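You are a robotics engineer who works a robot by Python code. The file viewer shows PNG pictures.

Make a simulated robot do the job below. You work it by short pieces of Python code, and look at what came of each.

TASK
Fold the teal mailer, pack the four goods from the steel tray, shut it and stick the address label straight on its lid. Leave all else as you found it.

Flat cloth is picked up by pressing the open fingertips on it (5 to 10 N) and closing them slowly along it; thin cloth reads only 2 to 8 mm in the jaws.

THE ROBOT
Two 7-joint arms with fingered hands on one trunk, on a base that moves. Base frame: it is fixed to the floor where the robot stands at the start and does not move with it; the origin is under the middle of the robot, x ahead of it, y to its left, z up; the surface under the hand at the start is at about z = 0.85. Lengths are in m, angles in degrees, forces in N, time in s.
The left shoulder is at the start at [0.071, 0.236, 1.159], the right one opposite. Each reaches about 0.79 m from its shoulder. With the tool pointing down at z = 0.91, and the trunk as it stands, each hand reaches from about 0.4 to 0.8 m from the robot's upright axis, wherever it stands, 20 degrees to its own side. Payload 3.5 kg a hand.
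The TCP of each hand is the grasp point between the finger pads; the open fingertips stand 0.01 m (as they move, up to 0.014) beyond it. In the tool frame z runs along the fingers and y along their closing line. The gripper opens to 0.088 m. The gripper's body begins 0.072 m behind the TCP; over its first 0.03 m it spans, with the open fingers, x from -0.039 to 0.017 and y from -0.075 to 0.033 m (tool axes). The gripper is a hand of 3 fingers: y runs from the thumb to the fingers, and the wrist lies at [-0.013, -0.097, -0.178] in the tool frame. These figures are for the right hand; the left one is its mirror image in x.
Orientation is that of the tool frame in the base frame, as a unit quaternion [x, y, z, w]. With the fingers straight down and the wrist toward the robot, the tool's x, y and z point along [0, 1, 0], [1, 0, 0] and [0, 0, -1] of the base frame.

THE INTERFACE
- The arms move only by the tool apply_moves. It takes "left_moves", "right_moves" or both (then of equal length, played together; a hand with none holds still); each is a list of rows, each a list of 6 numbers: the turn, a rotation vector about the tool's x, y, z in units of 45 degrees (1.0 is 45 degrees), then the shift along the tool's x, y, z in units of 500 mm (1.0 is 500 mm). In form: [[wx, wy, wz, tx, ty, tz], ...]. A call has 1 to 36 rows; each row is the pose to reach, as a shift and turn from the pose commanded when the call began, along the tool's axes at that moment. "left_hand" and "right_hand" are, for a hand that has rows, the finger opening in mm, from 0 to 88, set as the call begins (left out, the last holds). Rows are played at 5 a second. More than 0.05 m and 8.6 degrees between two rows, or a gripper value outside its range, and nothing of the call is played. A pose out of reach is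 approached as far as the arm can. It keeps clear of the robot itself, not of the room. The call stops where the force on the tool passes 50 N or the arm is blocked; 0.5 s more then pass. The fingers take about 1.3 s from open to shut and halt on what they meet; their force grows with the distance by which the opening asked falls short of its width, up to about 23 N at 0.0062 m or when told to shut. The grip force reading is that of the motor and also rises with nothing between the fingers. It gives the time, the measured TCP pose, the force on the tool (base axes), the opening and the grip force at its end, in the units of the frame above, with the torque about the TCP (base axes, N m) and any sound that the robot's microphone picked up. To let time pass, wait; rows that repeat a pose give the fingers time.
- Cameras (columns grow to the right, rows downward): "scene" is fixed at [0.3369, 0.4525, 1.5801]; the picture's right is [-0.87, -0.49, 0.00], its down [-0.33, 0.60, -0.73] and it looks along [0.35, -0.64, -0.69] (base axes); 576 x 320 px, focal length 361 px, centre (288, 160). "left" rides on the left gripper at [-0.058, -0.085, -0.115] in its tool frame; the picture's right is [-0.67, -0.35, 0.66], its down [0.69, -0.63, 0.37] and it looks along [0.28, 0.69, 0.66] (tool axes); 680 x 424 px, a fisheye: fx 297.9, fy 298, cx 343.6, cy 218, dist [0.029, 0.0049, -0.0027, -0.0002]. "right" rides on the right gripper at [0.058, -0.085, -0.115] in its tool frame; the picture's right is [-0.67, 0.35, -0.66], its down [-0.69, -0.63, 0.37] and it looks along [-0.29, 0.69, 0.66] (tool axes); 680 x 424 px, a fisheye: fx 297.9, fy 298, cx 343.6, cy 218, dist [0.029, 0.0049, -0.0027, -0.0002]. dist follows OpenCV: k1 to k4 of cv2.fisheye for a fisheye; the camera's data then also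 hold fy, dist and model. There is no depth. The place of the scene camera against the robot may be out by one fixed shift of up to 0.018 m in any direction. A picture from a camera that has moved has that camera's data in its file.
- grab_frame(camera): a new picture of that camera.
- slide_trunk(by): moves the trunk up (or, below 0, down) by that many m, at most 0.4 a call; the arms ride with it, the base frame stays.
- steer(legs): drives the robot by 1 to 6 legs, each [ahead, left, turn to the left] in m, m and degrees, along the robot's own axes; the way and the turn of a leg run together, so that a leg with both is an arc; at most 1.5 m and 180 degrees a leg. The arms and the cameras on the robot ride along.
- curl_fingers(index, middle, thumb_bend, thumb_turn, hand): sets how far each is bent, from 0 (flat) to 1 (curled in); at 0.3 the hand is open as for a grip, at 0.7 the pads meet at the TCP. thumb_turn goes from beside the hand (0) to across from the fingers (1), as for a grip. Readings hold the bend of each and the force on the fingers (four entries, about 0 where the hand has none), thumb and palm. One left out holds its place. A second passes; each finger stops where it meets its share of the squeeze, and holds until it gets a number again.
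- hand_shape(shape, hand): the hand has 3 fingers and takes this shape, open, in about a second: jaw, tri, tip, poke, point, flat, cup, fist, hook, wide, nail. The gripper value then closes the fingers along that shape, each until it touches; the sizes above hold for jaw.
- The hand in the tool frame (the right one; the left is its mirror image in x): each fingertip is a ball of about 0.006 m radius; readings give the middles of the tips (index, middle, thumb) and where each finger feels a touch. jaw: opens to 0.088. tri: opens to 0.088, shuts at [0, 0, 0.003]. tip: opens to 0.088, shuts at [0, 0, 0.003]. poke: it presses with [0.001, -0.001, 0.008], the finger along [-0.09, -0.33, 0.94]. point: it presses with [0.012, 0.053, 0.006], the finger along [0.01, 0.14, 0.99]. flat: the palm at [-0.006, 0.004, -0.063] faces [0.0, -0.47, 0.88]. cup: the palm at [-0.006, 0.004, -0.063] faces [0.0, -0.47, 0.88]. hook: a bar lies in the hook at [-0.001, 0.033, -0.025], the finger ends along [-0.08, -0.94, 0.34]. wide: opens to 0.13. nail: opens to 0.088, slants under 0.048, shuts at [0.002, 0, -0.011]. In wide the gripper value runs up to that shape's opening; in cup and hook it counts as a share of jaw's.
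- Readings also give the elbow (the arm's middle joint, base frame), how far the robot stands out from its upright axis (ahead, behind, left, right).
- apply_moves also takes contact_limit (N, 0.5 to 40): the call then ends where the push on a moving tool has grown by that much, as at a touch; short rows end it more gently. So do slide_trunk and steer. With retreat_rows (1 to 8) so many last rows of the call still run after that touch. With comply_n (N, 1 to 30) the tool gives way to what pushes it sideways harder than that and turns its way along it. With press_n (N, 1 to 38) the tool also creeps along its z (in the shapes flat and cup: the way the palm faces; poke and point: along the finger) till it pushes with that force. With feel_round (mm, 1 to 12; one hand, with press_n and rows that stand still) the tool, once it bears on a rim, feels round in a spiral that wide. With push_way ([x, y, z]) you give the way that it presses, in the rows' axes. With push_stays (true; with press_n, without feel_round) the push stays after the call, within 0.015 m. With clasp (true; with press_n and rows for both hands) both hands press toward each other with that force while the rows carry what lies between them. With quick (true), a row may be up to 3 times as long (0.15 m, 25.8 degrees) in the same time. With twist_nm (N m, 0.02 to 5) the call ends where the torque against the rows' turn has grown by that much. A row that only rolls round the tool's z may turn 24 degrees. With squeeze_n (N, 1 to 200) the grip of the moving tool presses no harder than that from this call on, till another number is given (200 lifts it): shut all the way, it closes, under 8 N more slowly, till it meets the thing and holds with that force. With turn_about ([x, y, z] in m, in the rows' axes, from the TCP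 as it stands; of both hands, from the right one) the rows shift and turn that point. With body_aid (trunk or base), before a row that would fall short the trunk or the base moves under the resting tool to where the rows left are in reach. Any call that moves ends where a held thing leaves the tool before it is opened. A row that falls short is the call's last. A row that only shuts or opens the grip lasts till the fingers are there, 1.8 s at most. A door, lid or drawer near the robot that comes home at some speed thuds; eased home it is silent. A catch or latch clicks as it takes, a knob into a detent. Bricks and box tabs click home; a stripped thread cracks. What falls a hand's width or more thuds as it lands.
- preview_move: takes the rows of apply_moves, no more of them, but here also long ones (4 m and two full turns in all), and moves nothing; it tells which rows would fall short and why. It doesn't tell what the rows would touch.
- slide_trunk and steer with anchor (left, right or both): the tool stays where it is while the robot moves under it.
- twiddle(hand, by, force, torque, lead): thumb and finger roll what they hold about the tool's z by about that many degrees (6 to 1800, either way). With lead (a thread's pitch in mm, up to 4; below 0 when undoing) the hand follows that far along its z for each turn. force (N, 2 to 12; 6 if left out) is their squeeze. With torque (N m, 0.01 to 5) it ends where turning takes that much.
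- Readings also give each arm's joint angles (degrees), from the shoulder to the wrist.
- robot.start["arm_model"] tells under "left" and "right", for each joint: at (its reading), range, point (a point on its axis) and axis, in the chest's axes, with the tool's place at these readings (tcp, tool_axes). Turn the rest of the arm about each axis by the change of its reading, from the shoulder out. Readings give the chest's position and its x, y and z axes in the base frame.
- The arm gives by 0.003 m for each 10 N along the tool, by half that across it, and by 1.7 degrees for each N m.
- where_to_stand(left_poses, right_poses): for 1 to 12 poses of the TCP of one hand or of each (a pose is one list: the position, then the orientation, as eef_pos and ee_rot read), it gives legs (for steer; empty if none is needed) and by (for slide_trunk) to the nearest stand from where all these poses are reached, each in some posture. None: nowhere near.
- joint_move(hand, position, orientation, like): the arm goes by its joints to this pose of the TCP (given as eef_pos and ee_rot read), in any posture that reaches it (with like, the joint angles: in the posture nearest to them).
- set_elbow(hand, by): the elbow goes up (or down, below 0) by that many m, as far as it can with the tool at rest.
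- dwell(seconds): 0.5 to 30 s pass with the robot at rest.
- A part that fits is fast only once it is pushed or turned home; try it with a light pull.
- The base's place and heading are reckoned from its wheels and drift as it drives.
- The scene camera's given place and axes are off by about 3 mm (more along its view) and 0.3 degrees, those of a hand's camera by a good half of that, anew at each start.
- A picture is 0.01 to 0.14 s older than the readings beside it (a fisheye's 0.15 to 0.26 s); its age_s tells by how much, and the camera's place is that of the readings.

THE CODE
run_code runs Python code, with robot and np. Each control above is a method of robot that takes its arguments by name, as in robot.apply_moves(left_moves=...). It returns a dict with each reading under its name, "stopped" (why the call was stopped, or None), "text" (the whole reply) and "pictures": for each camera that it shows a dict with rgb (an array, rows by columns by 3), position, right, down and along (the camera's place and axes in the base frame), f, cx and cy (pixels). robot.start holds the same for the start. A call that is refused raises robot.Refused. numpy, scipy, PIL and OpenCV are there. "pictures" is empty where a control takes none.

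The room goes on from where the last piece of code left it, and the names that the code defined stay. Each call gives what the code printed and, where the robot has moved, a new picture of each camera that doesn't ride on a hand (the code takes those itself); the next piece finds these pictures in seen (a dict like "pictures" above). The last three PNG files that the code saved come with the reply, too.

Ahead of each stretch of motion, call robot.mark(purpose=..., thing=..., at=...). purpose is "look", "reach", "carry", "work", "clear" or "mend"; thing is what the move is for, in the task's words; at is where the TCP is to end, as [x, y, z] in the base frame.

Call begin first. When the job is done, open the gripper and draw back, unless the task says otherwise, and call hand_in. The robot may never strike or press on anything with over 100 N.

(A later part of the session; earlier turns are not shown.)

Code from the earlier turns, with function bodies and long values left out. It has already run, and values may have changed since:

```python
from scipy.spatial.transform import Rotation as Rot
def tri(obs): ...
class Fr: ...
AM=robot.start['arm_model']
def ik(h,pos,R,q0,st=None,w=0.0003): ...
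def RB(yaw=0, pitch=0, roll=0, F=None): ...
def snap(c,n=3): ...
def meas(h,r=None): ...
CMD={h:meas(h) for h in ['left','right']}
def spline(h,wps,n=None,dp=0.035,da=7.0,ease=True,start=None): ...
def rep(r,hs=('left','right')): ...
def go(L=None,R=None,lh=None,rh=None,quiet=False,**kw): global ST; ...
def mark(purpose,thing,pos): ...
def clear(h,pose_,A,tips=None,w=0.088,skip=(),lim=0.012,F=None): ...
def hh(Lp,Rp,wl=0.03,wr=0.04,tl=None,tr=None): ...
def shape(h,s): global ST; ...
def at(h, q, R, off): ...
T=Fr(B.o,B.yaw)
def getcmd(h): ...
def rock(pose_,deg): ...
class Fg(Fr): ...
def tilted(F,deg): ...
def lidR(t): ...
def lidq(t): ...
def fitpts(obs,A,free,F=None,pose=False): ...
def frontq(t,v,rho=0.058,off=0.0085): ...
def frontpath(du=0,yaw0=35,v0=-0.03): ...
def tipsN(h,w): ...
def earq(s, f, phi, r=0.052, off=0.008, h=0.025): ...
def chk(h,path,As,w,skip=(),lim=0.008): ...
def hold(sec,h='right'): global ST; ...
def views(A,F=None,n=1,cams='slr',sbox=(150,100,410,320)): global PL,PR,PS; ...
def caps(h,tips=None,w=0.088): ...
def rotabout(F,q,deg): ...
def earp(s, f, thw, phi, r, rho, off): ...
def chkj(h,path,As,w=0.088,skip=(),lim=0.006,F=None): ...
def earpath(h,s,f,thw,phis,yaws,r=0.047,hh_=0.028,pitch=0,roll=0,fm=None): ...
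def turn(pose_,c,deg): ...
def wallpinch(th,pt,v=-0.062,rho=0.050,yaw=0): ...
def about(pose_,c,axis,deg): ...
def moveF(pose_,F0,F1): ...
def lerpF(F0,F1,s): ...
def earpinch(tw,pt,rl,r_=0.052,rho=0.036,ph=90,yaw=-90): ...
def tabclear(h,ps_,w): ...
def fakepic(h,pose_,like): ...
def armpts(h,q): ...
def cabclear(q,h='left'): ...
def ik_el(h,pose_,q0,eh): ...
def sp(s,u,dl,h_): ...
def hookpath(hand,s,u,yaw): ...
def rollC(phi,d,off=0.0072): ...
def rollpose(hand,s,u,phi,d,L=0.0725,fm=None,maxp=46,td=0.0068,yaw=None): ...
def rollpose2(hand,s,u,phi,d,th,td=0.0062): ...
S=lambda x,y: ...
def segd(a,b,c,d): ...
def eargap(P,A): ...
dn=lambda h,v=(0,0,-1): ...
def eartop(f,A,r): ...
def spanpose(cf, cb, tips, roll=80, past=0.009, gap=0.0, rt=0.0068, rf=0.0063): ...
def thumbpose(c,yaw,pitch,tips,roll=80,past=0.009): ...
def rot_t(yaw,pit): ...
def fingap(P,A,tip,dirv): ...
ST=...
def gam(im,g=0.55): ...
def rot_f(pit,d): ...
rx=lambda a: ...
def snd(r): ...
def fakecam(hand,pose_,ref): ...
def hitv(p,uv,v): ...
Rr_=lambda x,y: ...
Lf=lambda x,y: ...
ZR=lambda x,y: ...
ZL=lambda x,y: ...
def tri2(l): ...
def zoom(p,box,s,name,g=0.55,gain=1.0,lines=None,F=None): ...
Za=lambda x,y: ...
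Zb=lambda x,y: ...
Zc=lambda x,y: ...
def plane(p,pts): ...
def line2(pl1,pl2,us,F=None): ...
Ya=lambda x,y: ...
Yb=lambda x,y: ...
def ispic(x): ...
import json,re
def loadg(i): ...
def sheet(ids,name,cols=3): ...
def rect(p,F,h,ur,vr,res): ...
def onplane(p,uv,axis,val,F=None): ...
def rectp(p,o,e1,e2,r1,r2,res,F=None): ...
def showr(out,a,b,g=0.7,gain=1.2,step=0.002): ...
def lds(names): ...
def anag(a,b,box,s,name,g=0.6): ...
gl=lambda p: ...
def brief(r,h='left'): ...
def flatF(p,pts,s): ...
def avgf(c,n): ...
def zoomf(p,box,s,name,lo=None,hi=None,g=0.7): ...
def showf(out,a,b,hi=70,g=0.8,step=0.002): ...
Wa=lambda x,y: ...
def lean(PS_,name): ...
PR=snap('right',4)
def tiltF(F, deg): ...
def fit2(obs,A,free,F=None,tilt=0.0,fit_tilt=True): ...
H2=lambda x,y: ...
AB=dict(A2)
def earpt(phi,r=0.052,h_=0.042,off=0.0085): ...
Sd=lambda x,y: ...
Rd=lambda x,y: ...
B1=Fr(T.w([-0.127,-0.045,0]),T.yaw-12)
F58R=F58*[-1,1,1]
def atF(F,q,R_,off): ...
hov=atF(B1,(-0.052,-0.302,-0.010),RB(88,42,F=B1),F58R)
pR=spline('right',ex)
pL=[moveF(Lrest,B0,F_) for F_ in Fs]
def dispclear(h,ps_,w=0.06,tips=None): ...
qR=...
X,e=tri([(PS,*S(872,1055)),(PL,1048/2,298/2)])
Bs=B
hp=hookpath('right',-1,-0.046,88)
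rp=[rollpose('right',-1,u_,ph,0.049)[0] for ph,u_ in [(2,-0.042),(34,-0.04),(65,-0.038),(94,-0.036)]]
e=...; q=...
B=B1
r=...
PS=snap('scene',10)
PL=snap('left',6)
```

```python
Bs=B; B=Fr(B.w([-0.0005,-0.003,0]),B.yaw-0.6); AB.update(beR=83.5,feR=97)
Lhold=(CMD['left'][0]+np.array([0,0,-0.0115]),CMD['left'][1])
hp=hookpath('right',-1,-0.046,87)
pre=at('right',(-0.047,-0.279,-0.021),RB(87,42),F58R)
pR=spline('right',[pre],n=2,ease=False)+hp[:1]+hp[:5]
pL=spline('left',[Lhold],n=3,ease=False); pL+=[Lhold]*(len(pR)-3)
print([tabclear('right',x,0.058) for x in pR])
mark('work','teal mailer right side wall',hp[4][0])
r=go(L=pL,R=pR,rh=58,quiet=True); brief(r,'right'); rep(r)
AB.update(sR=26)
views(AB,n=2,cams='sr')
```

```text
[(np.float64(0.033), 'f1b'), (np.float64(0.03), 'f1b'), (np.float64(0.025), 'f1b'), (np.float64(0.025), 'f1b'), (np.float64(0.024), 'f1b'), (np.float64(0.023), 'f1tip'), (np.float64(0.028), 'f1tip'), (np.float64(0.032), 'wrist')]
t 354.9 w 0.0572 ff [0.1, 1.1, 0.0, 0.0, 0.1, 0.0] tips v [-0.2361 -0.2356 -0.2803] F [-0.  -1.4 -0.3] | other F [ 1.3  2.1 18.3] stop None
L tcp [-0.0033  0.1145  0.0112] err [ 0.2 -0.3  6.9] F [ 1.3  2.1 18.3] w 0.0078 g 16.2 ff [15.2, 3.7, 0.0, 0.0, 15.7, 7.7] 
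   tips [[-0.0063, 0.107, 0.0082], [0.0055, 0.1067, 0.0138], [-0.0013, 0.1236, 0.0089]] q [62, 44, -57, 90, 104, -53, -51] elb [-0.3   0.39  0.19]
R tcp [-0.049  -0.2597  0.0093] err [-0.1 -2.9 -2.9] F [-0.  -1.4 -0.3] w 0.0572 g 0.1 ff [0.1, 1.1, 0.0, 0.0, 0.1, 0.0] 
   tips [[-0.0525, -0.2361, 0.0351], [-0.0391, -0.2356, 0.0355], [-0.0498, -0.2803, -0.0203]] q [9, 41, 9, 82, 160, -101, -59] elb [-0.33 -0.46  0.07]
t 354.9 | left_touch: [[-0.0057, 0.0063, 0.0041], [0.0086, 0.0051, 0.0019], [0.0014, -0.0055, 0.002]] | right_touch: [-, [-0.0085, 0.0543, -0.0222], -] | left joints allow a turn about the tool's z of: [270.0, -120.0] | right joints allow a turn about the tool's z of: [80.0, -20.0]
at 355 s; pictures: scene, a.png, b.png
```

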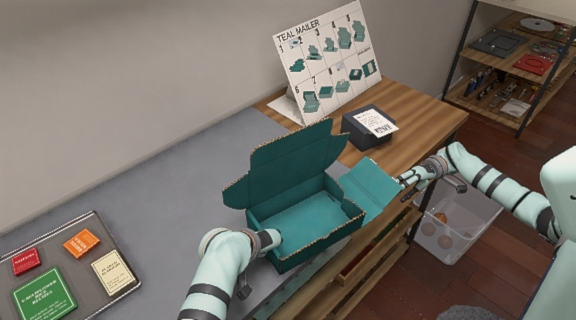

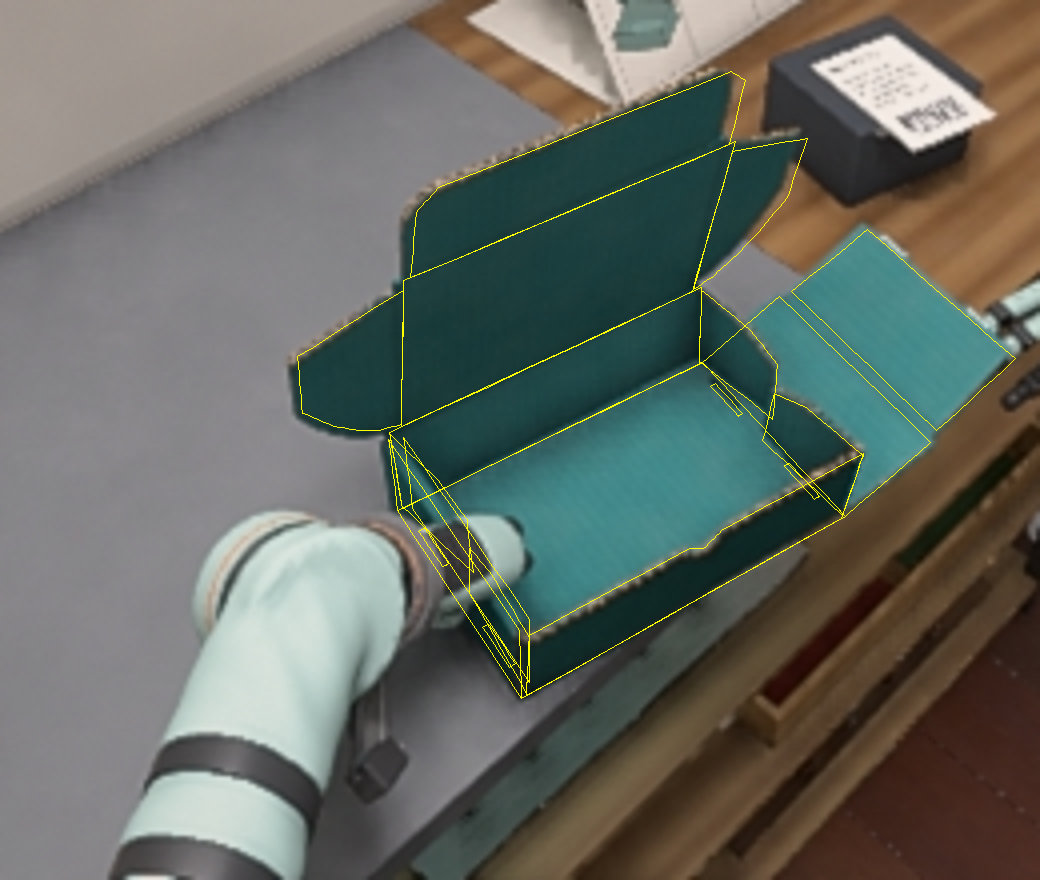

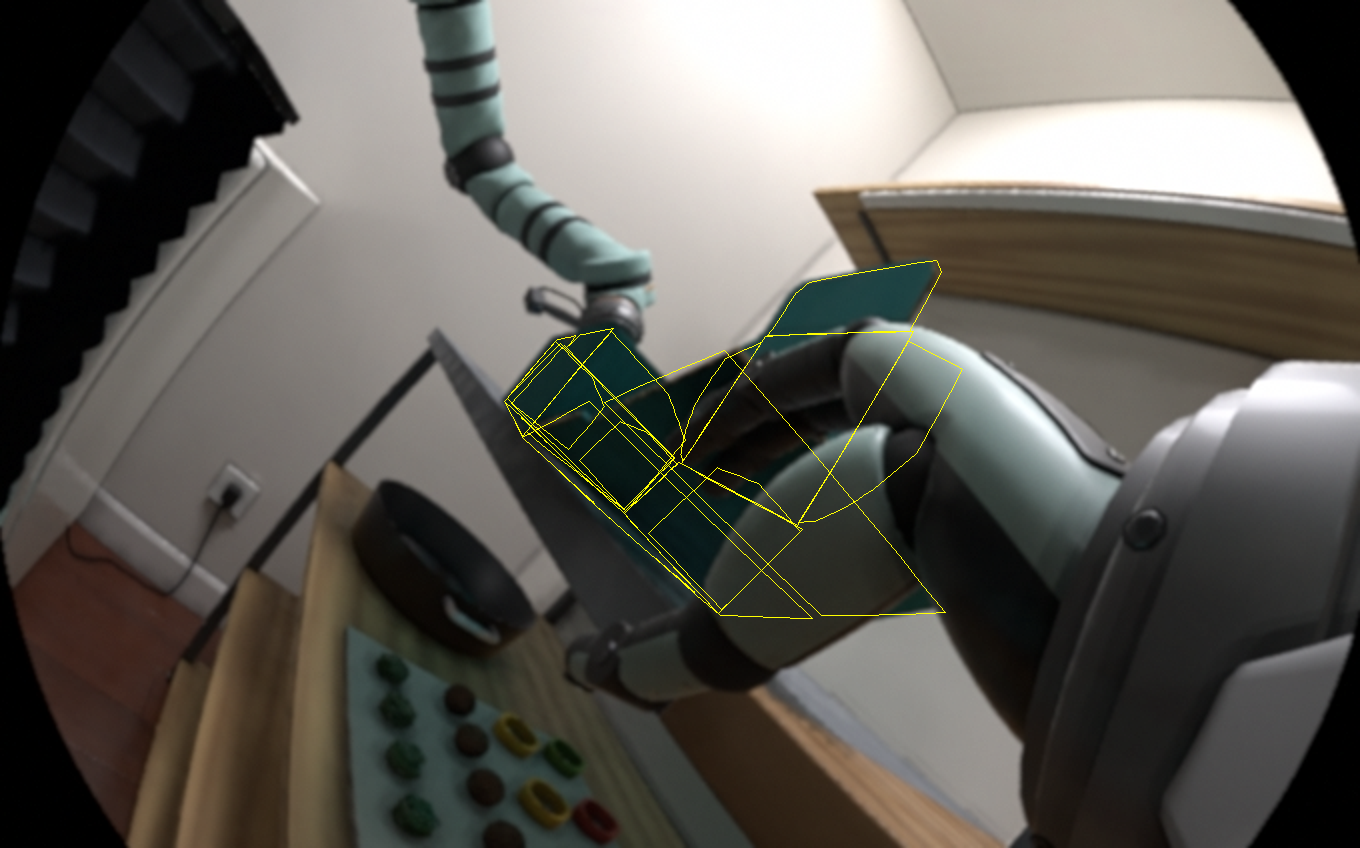

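```python
def sync(h,keepR=True):
    r=robot.preview_move(**{h+'_moves':[[0,0,0,0,0,0]]})
    line=[l for l in r['text'].split('\n') if l.startswith(h+' fingertips at')][0]
    tips=np.array(json.loads(line.split('): ')[1])); R_=CMD[h][1] if keepR else meas(h)[1]
    p=(tips-np.array(ST[h+'_fingertips'])@R_.T).mean(0)
    print(h,'true cmd - my cmd',((p-CMD[h][0])@B.R*1000).round(1),'meas rot err',np.degrees(Rot.from_matrix(R_.T@meas(h)[1]).as_rotvec()).round(1)); CMD[h]=(p,R_)
sync('right'); sync('left')
hp2=[at('right',sp(-1,u_,dl,h_),RB(88,pt),F58R) for u_,dl,h_,pt in [(-0.046,0.102,0.061,50),(-0.045,0.083,0.084,48),(-0.044,0.053,0.103,46),(-0.043,0.024,0.112,46)]]
rp=[rollpose('right',-1,u_,ph,0.049)[0] for ph,u_ in [(2,-0.042),(18,-0.041),(34,-0.04),(50,-0.039),(65,-0.038),(80,-0.037),(94,-0.036)]]
mark('work','teal mailer right side wall',rp[3][0])
r=go(R=hp2+rp[:4],quiet=True); brief(r,'right'); rep(r)
AB.update(sR=90,iR=50,beR=91,feR=93)
views(AB,n=2)
```

```text
right true cmd - my cmd [-0.2 -2.3 -1.1] meas rot err [ 0.1  0.2 -0. ]
left true cmd - my cmd [-0.1 -0.   0.6] meas rot err [-0.3 -0.2 -0.3]
t 357.0 w 0.0504 ff [23.4, 11.8, 0.0, 0.0, 0.0, 0.0] tips v [-0.0993 -0.0975 -0.1399] F [ -3.6 -28.   12.1] | other F [ 3.3 17.2 17.2] stop None
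L tcp [-0.0032  0.1151  0.0116] err [0.4 0.4 6.7] F [ 3.3 17.2 17.2] w 0.0083 g 15.4 ff [25.2, 1.2, 0.0, 0.0, 27.6, 0.0] 
   tips [[-0.0049, 0.1091, 0.0097], [0.0052, 0.109, 0.0159], [-0.0022, 0.1262, 0.0083]] q [60, 44, -56, 90, 104, -53, -54] elb [-0.3   0.39  0.18]
R tcp [-0.0416 -0.1171  0.0977] err [ -0.6 -10.8   8.3] F [ -3.6 -28.   12.1] w 0.0504 g 0.1 ff [23.4, 11.8, 0.0, 0.0, 0.0, 0.0] 
   tips [[-0.047, -0.0993, 0.1144], [-0.0333, -0.0975, 0.1187], [-0.0412, -0.1399, 0.0698]] q [20, 37, -1, 102, 136, -79, -42] elb [-0.28 -0.42  0.07]
t 357.0 | left_touch: [[-0.0044, 0.0032, 0.0049], [0.0085, 0.0007, 0.0011], [0.0013, -0.0077, 0.0027]] | right_touch: [[0.0077, 0.0254, 0.0073], [-0.0067, 0.0303, 0.0071], -] | right joints allow a turn about the tool's z of: [140.0, -210.0]
at 357 s; pictures: scene, a.png, b.png, c.png
```

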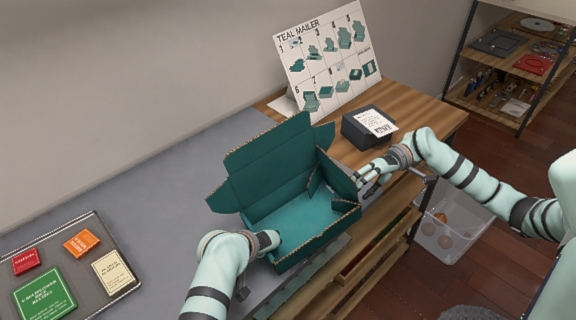

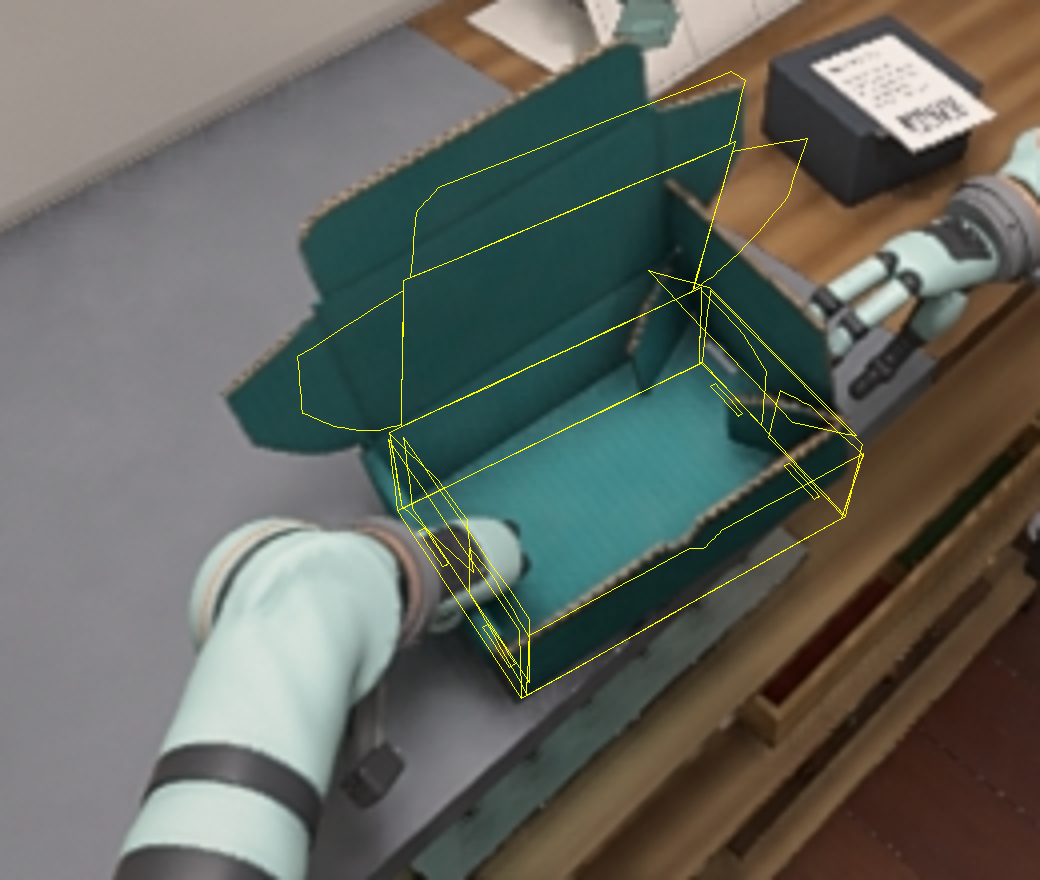

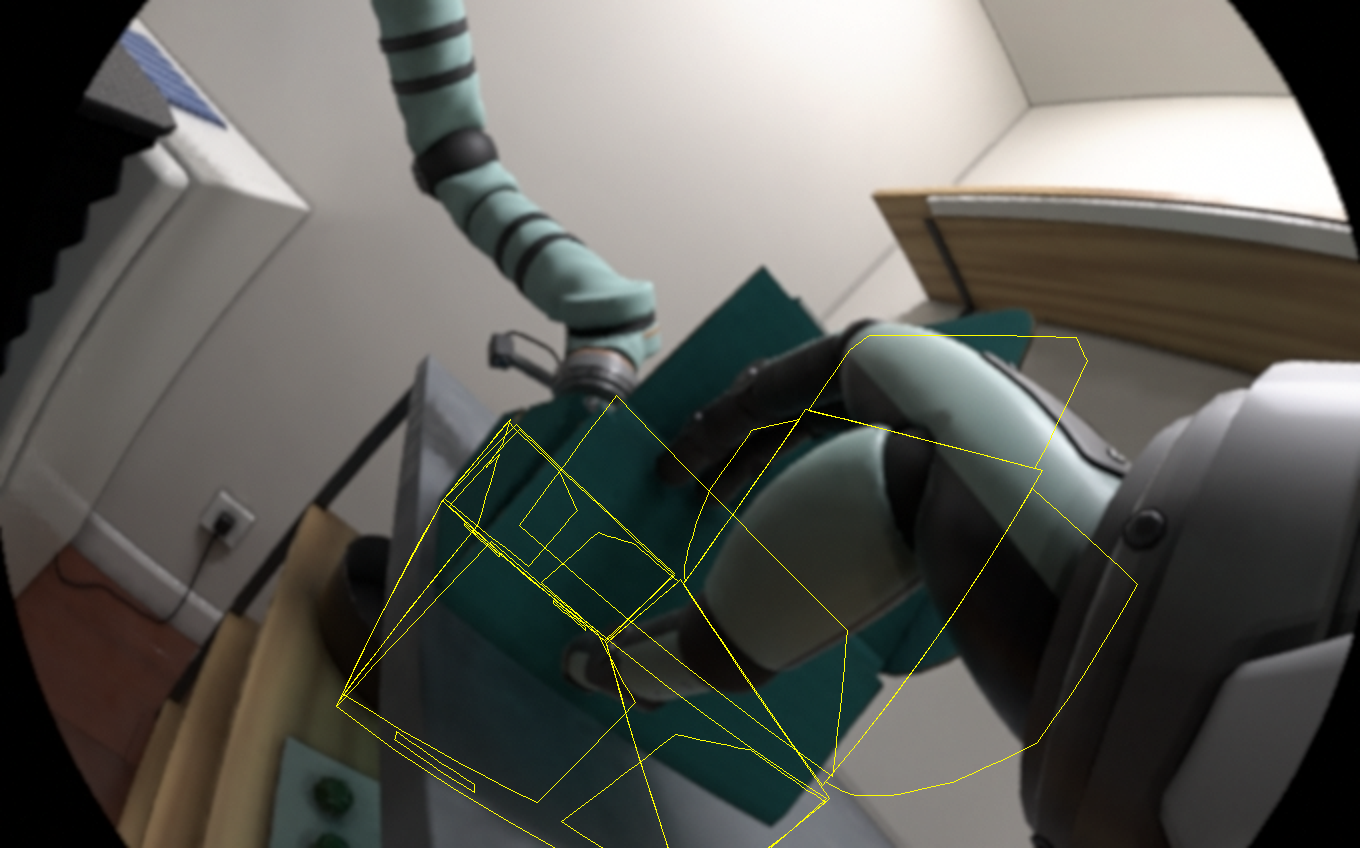

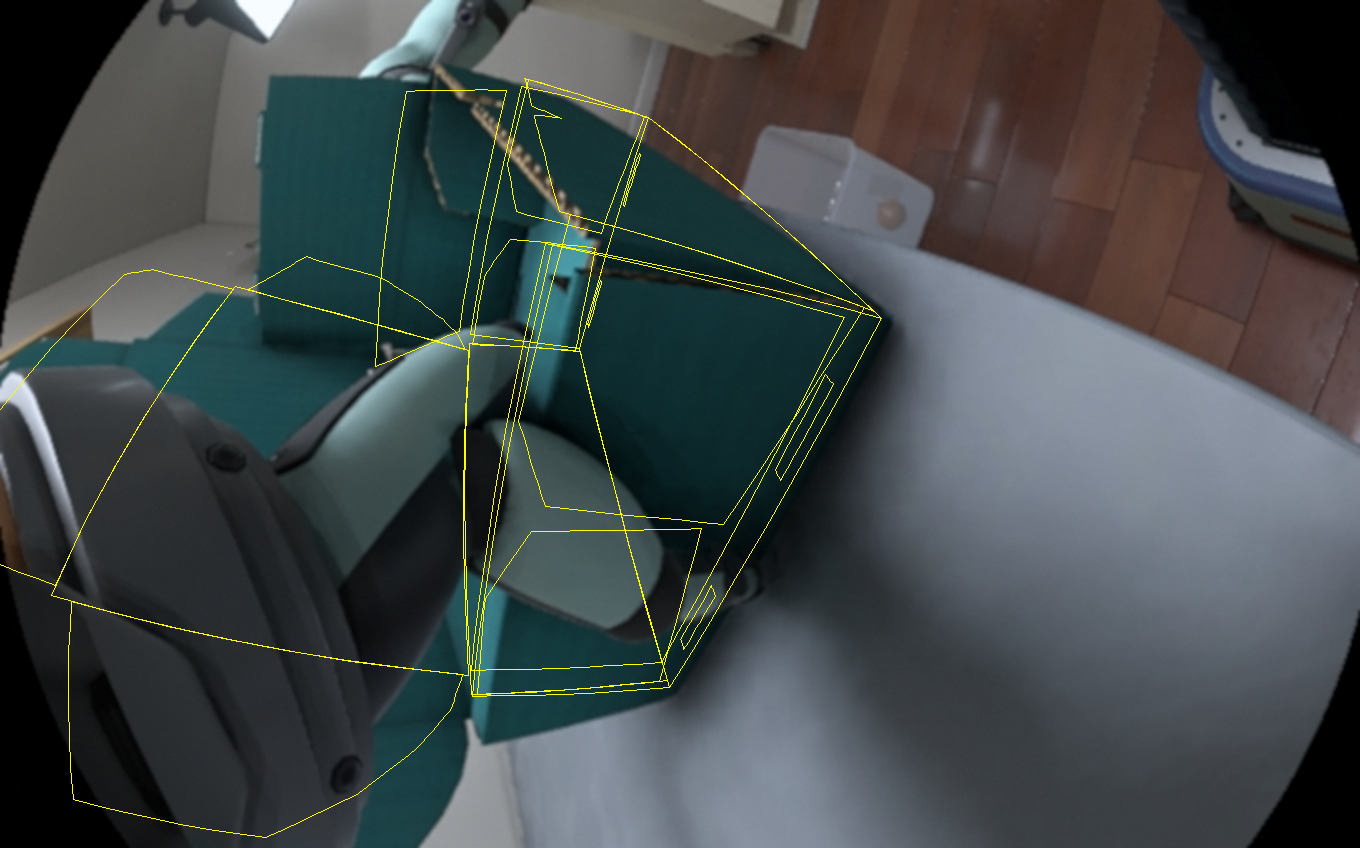

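```python
Pback=at('right',sp(-1,-0.044,0.064,0.097),RB(88,47),F58R)
pR=spline('right',[hp2[3],Pback],n=7,ease=False)
mark('mend','teal mailer right side wall',Pback[0])
r=go(R=pR,quiet=True); brief(r,'right'); rep(r)
AB.update(sR=58,iR=0,beR=88,feR=97)
views(AB,n=3)
```

```text
t 359.3 w 0.0575 ff [0.0, 0.2, 0.1, 0.0, 0.0, 0.1] tips v [-0.1794 -0.1785 -0.2278] F [ 0.1 -0.2  0.2] | other F [-0.1  1.3 16. ] stop None
L tcp [-0.0038  0.1158  0.0114] err [-0.2  1.1  6.5] F [-0.1  1.3 16. ] w 0.0085 g 16.0 ff [23.9, 2.9, 0.1, 0.0, 16.3, 2.0] 
   tips [[-0.0055, 0.1098, 0.0094], [0.0047, 0.1097, 0.0156], [-0.002, 0.1263, 0.0097]] q [61, 44, -57, 91, 102, -52, -50] elb [-0.3   0.39  0.19]
R tcp [-0.0453 -0.2048  0.0756] err [1.6 1.4 1.5] F [ 0.1 -0.2  0.2] w 0.0575 g 0.0 ff [0.0, 0.2, 0.1, 0.0, 0.0, 0.1] 
   tips [[-0.0503, -0.1794, 0.0991], [-0.0363, -0.1785, 0.0984], [-0.0459, -0.2278, 0.0478]] q [11, 43, 8, 98, 149, -88, -48] elb [-0.32 -0.46  0.08]
t 359.3 | left_touch: [[-0.0052, 0.003, 0.0037], [0.0094, 0.002, 0.0017], [0.0012, -0.0067, 0.0015]] | right joints allow a turn about the tool's z of: [60.0, -30.0]
at 359 s; pictures: scene, a.png, b.png, c.png
```

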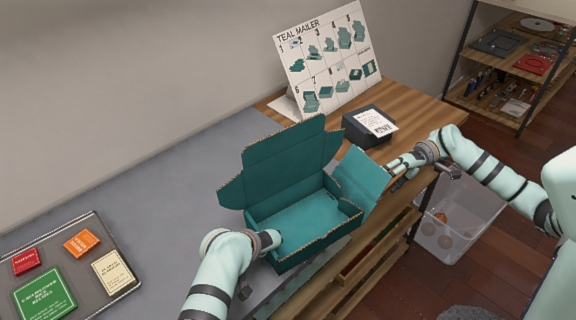

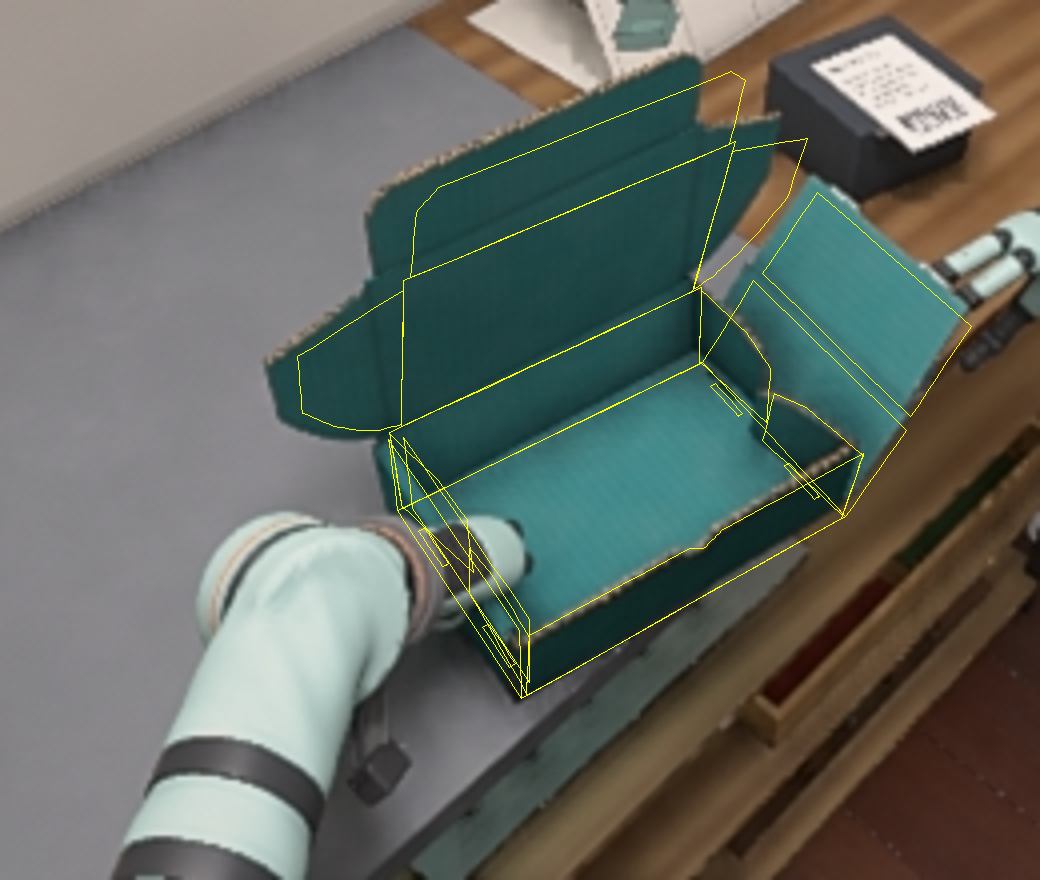

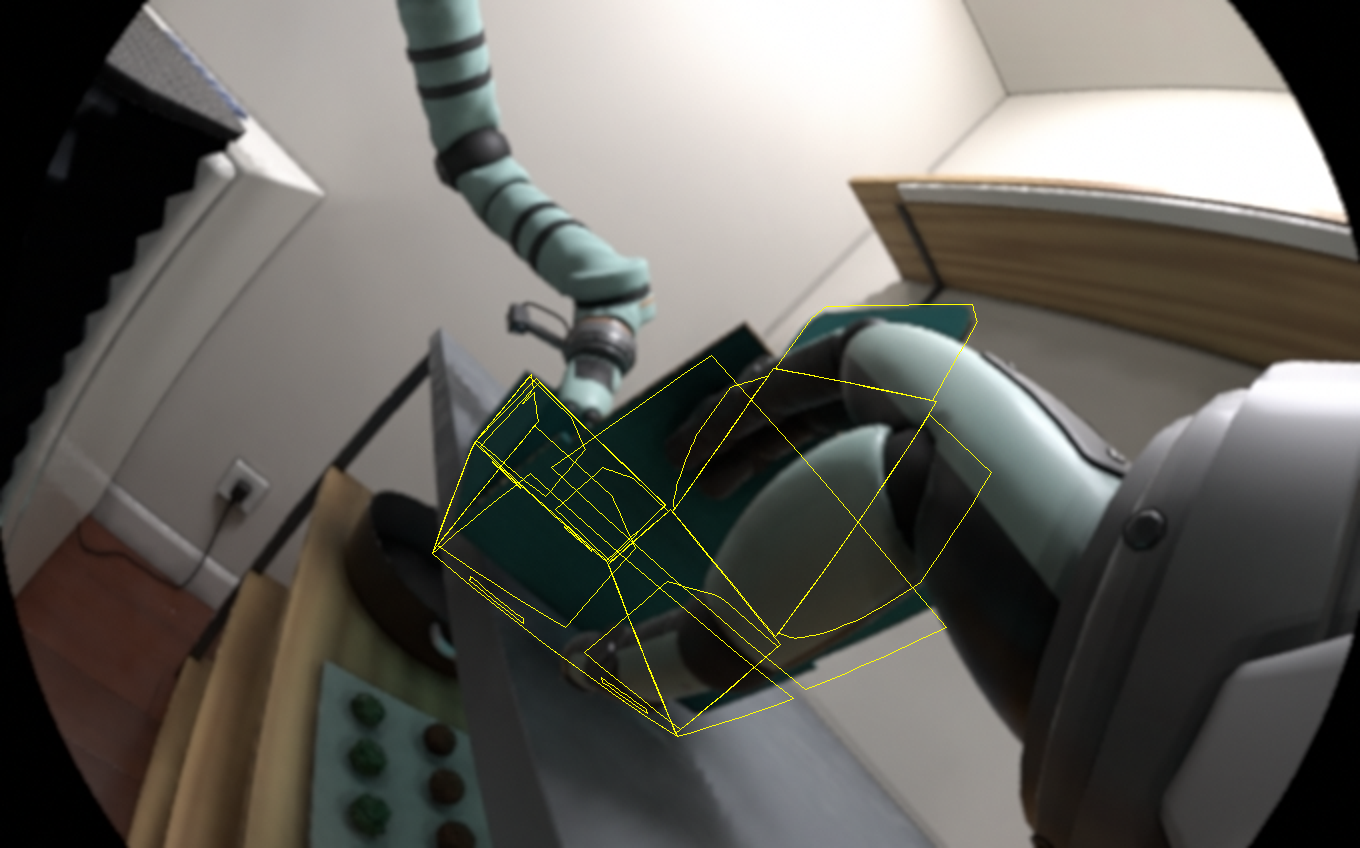

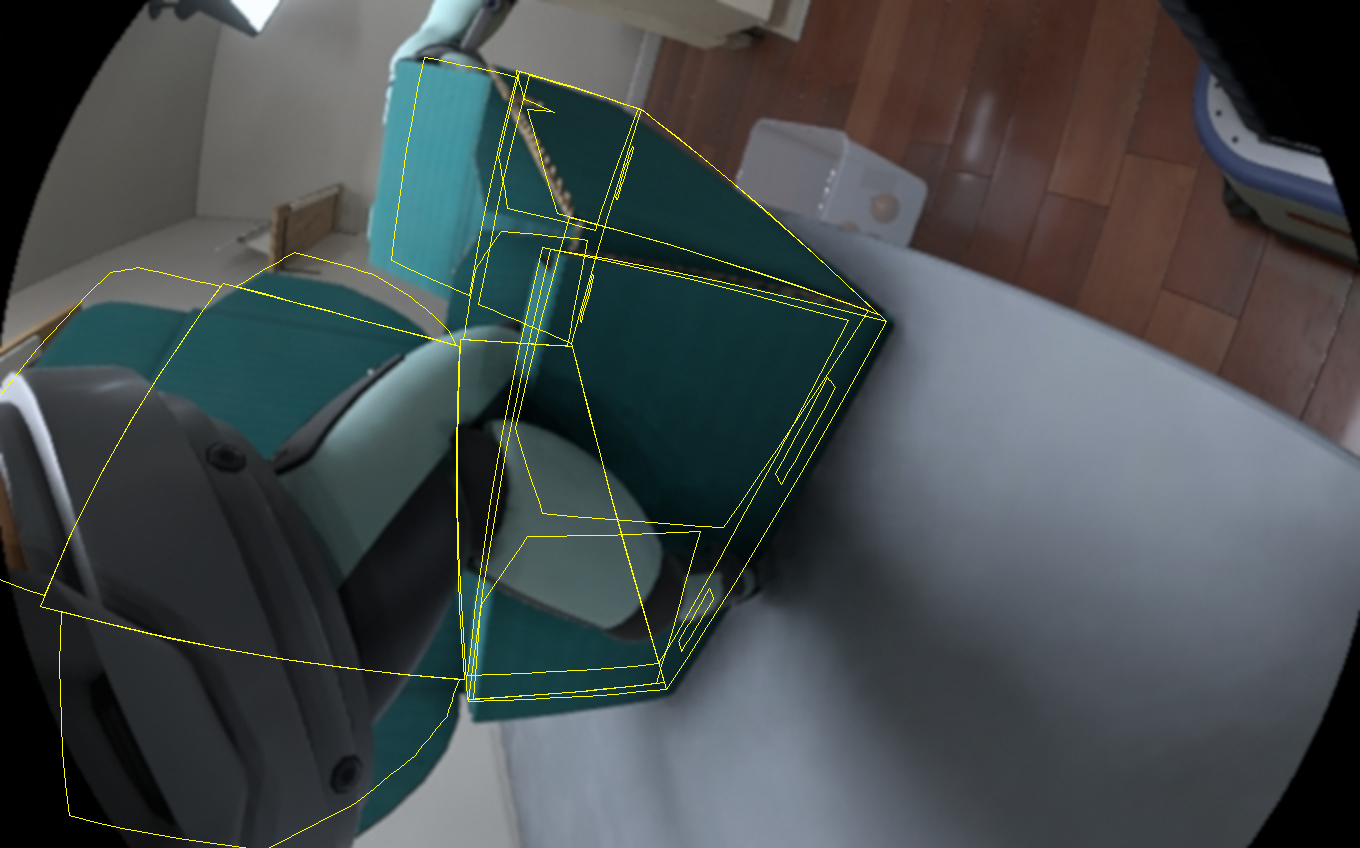

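```python
print(B.l(CMD['left'][0]))
w1=(B.w([-0.004,0.1145,0.020]),RB(-90,4,25)); w2=(B.w([-0.012,0.111,0.060]),RB(-90,3,20)); w3=(B.w([-0.018,0.092,0.092]),RB(-90,0,14))
w4=(B.w([-0.023,0.048,0.072]),RB(-90,-2,8)); Lf0=(B.w([-0.025,0.027,0.024]),RB(-90,-3,6))
pL=[((CMD['left'][0]+w1[0])/2,w1[1]),w1]+spline('left',[w2,w3,w4,Lf0],start=w1,dp=0.028)
q=np.array(ST['left_joint angles'],float)
for i,x in enumerate(pL):
    q=ik('left',*x,q,ST)[0]; print(i,B.l(x[0]).round(3),clear('left',x,dict(AB,cL=90),w=0.036,lim=0.005,skip=('feL','beL')),cabclear(q),hh(x,CMD['right'],0.036,0.058)[0])
```

```text
[-0.0036122   0.11473541  0.00489548]
0 [-0.004  0.115  0.012] {'base/f0tip': 3, 'sL/palm': -1, 'iL/f0a': 4, 'iL/palm': -2} 154 249
1 [-0.004  0.114  0.02 ] {} 157 248
2 [-0.007  0.114  0.035] {} 168 245
3 [-0.011  0.112  0.054] {} 179 241
4 [-0.014  0.106  0.075] {} 194 235
5 [-0.018  0.092  0.092] {} 207 222
6 [-0.021  0.071  0.086] {} 209 199
7 [-0.023  0.05   0.074] {} 208 176
8 [-0.024  0.038  0.059] {} 205 164
9 [-0.025  0.031  0.041] {} 200 157
10 [-0.025  0.027  0.024] {} 194 157
at 359 s; pictures: none, as the robot has not moved
```

```python
mark('mend','teal mailer floor (hold down)',B.w([-0.025,0.027,0.009]))
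r=go(L=pL[:2]+pL[1:],lh=36,quiet=True); brief(r)
r=go(L=spline('left',[(B.w([-0.025,0.027,0.013]),Lf0[1])],n=2,ease=False)+[(B.w([-0.025,0.027,0.013]),Lf0[1])]*3,press_n=12,push_way=dn('left'),push_stays=True,quiet=True); brief(r); rep(r)
views(AB,n=4)
```

```text
t 362.2 w 0.036 ff [0.1, 0.1, 0.1, 0.0, 0.0, 0.0] tips v [0.0022 0.0017 0.0509] F [-0.4 -0.7 -0.5] | other F [-0.7  0.5 -0.4] stop None
t 363.7 w 0.0364 ff [15.0, 0.0, 0.0, 0.0, 0.1, 0.0] tips v [0.003  0.0007 0.0499] F [ 1.7 -0.1 15.2] | other F [-0.7  0.1 -0.1] stop None
L tcp [-0.0234  0.025   0.0114] err [0. 0. 0.] F [ 1.7 -0.1 15.2] w 0.0364 g 0.1 ff [15.0, 0.0, 0.0, 0.0, 0.1, 0.0] 
   tips [[-0.0279, 0.003, 0.0068], [-0.0139, 0.0007, 0.0079], [-0.0236, 0.0499, 0.01]] q [76, 30, -68, 79, 113, -67, -31] elb [-0.24  0.31  0.22]
R tcp [-0.0463 -0.2065  0.0761] err [ 0.6 -0.3  2. ] F [-0.7  0.1 -0.1] w 0.0574 g 0.1 ff [0.0, 0.2, 0.0, 0.0, 0.0, 0.0] 
   tips [[-0.0507, -0.18, 0.1], [-0.0372, -0.1817, 0.0996], [-0.0469, -0.2295, 0.0483]] q [11, 43, 8, 98, 149, -88, -48] elb [-0.32 -0.46  0.08]
t 363.7 | left_touch: [[-0.0077, 0.0233, 0.009], -, -] | right_touch: [-, [-0.0087, 0.0512, -0.007], -] | left joints allow a turn about the tool's z of: [70.0, -160.0]
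at 364 s; pictures: scene, a.png, b.png, c.png
```

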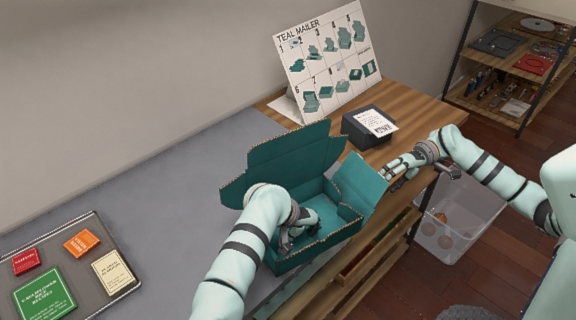

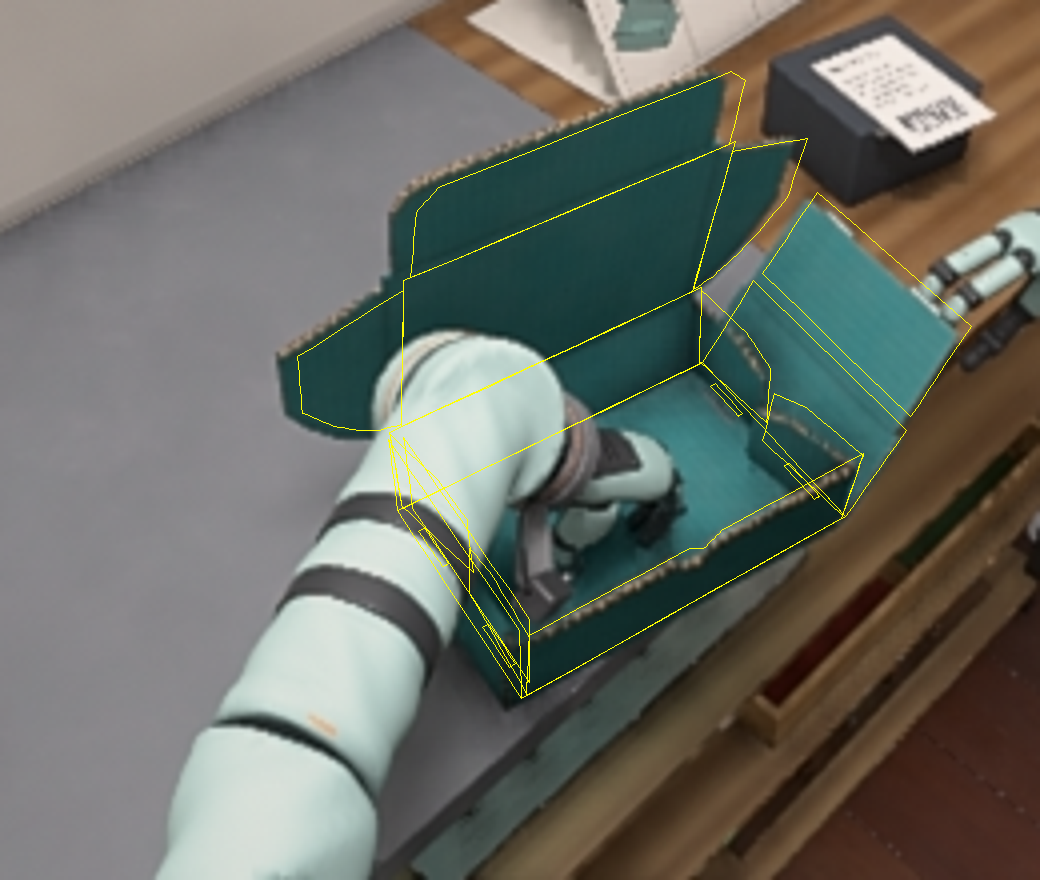

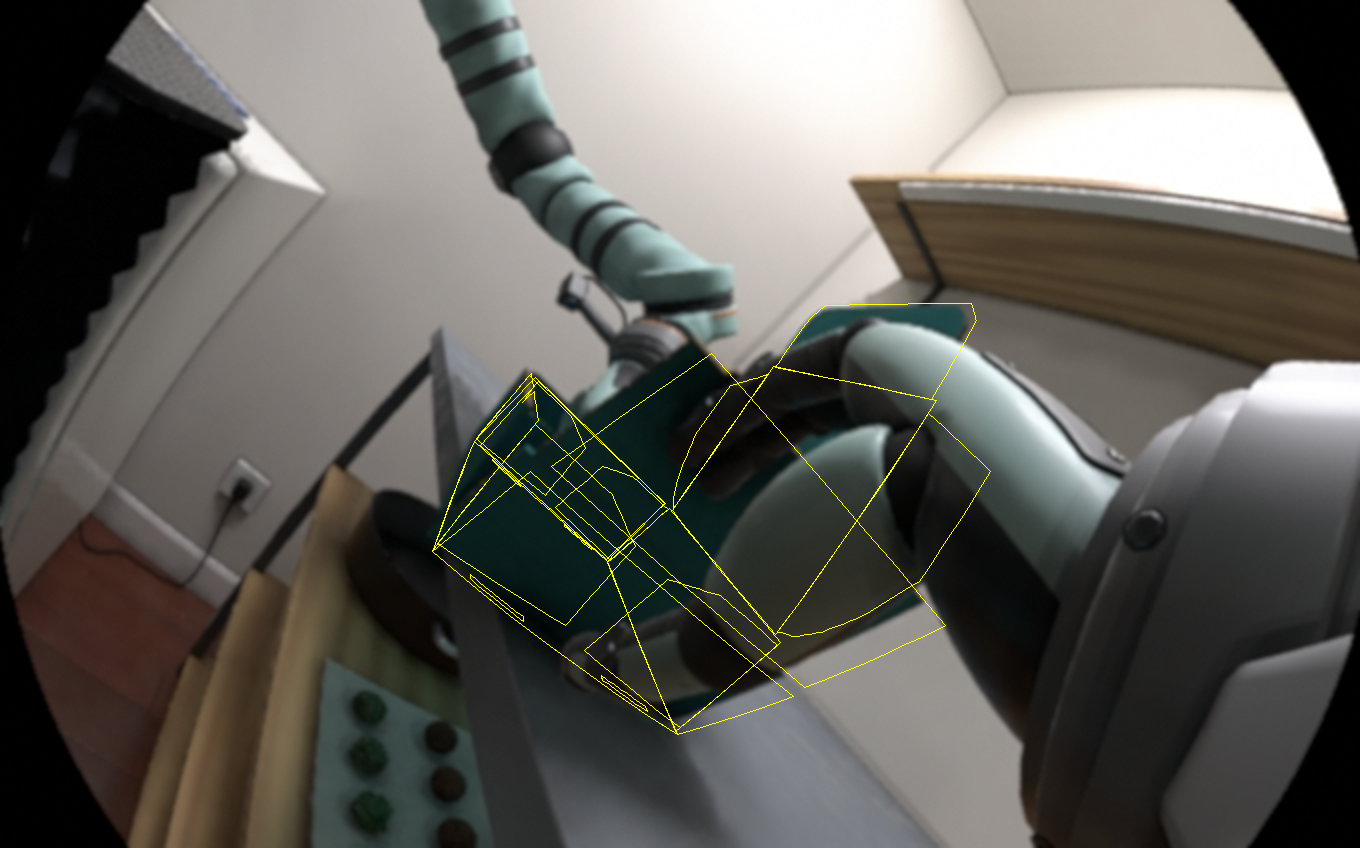

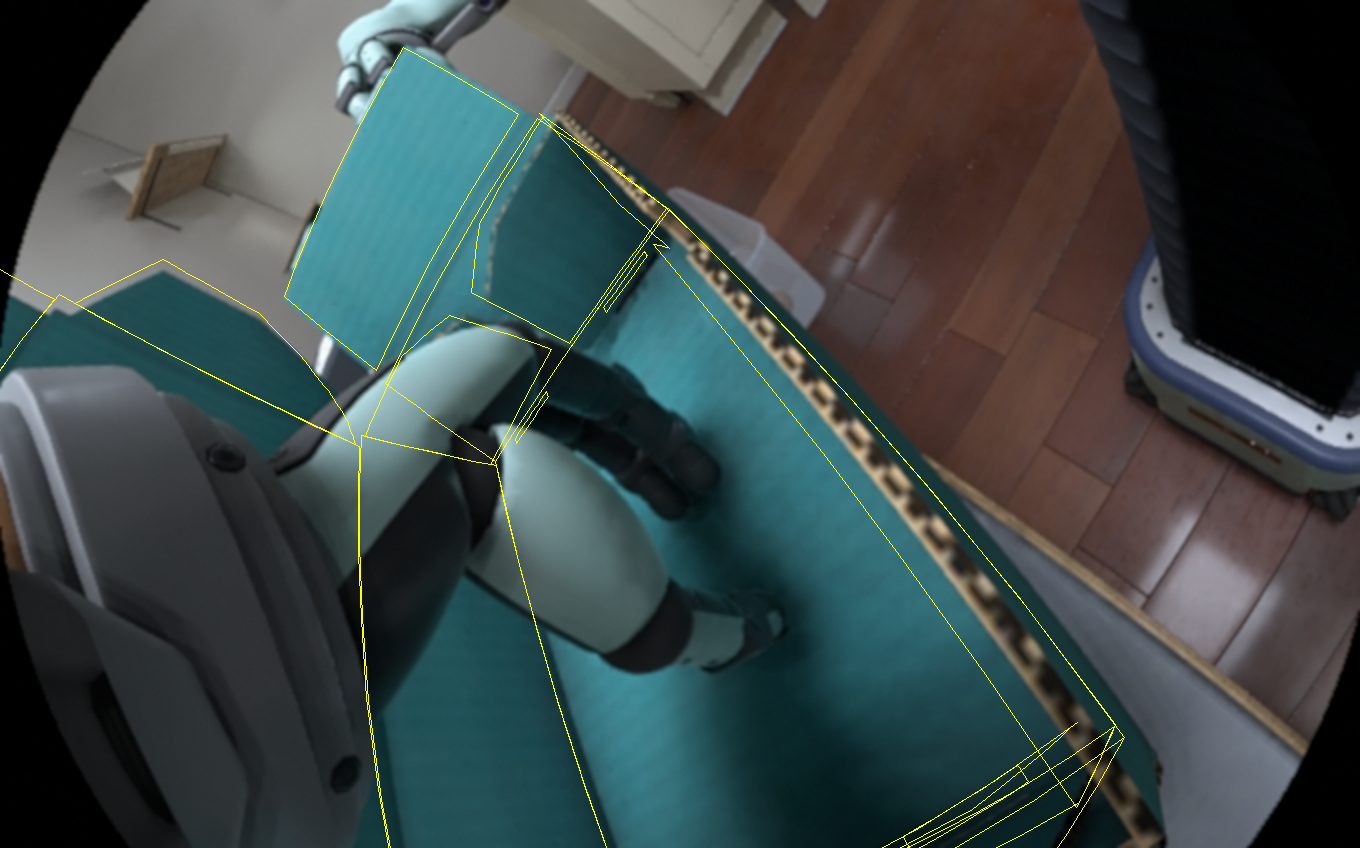

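```python
PS=snap('scene',10); zoom(PS,(210,110,410,290),6,'a.png',0.7,1.1)
zoom(PL,(130,0,430,220),4,'b.png',0.7,1.2); zoom(PR,(190,140,490,390),4,'c.png',0.55,1.3)
```

```text
at 364 s; pictures: a.png, b.png, c.png
```

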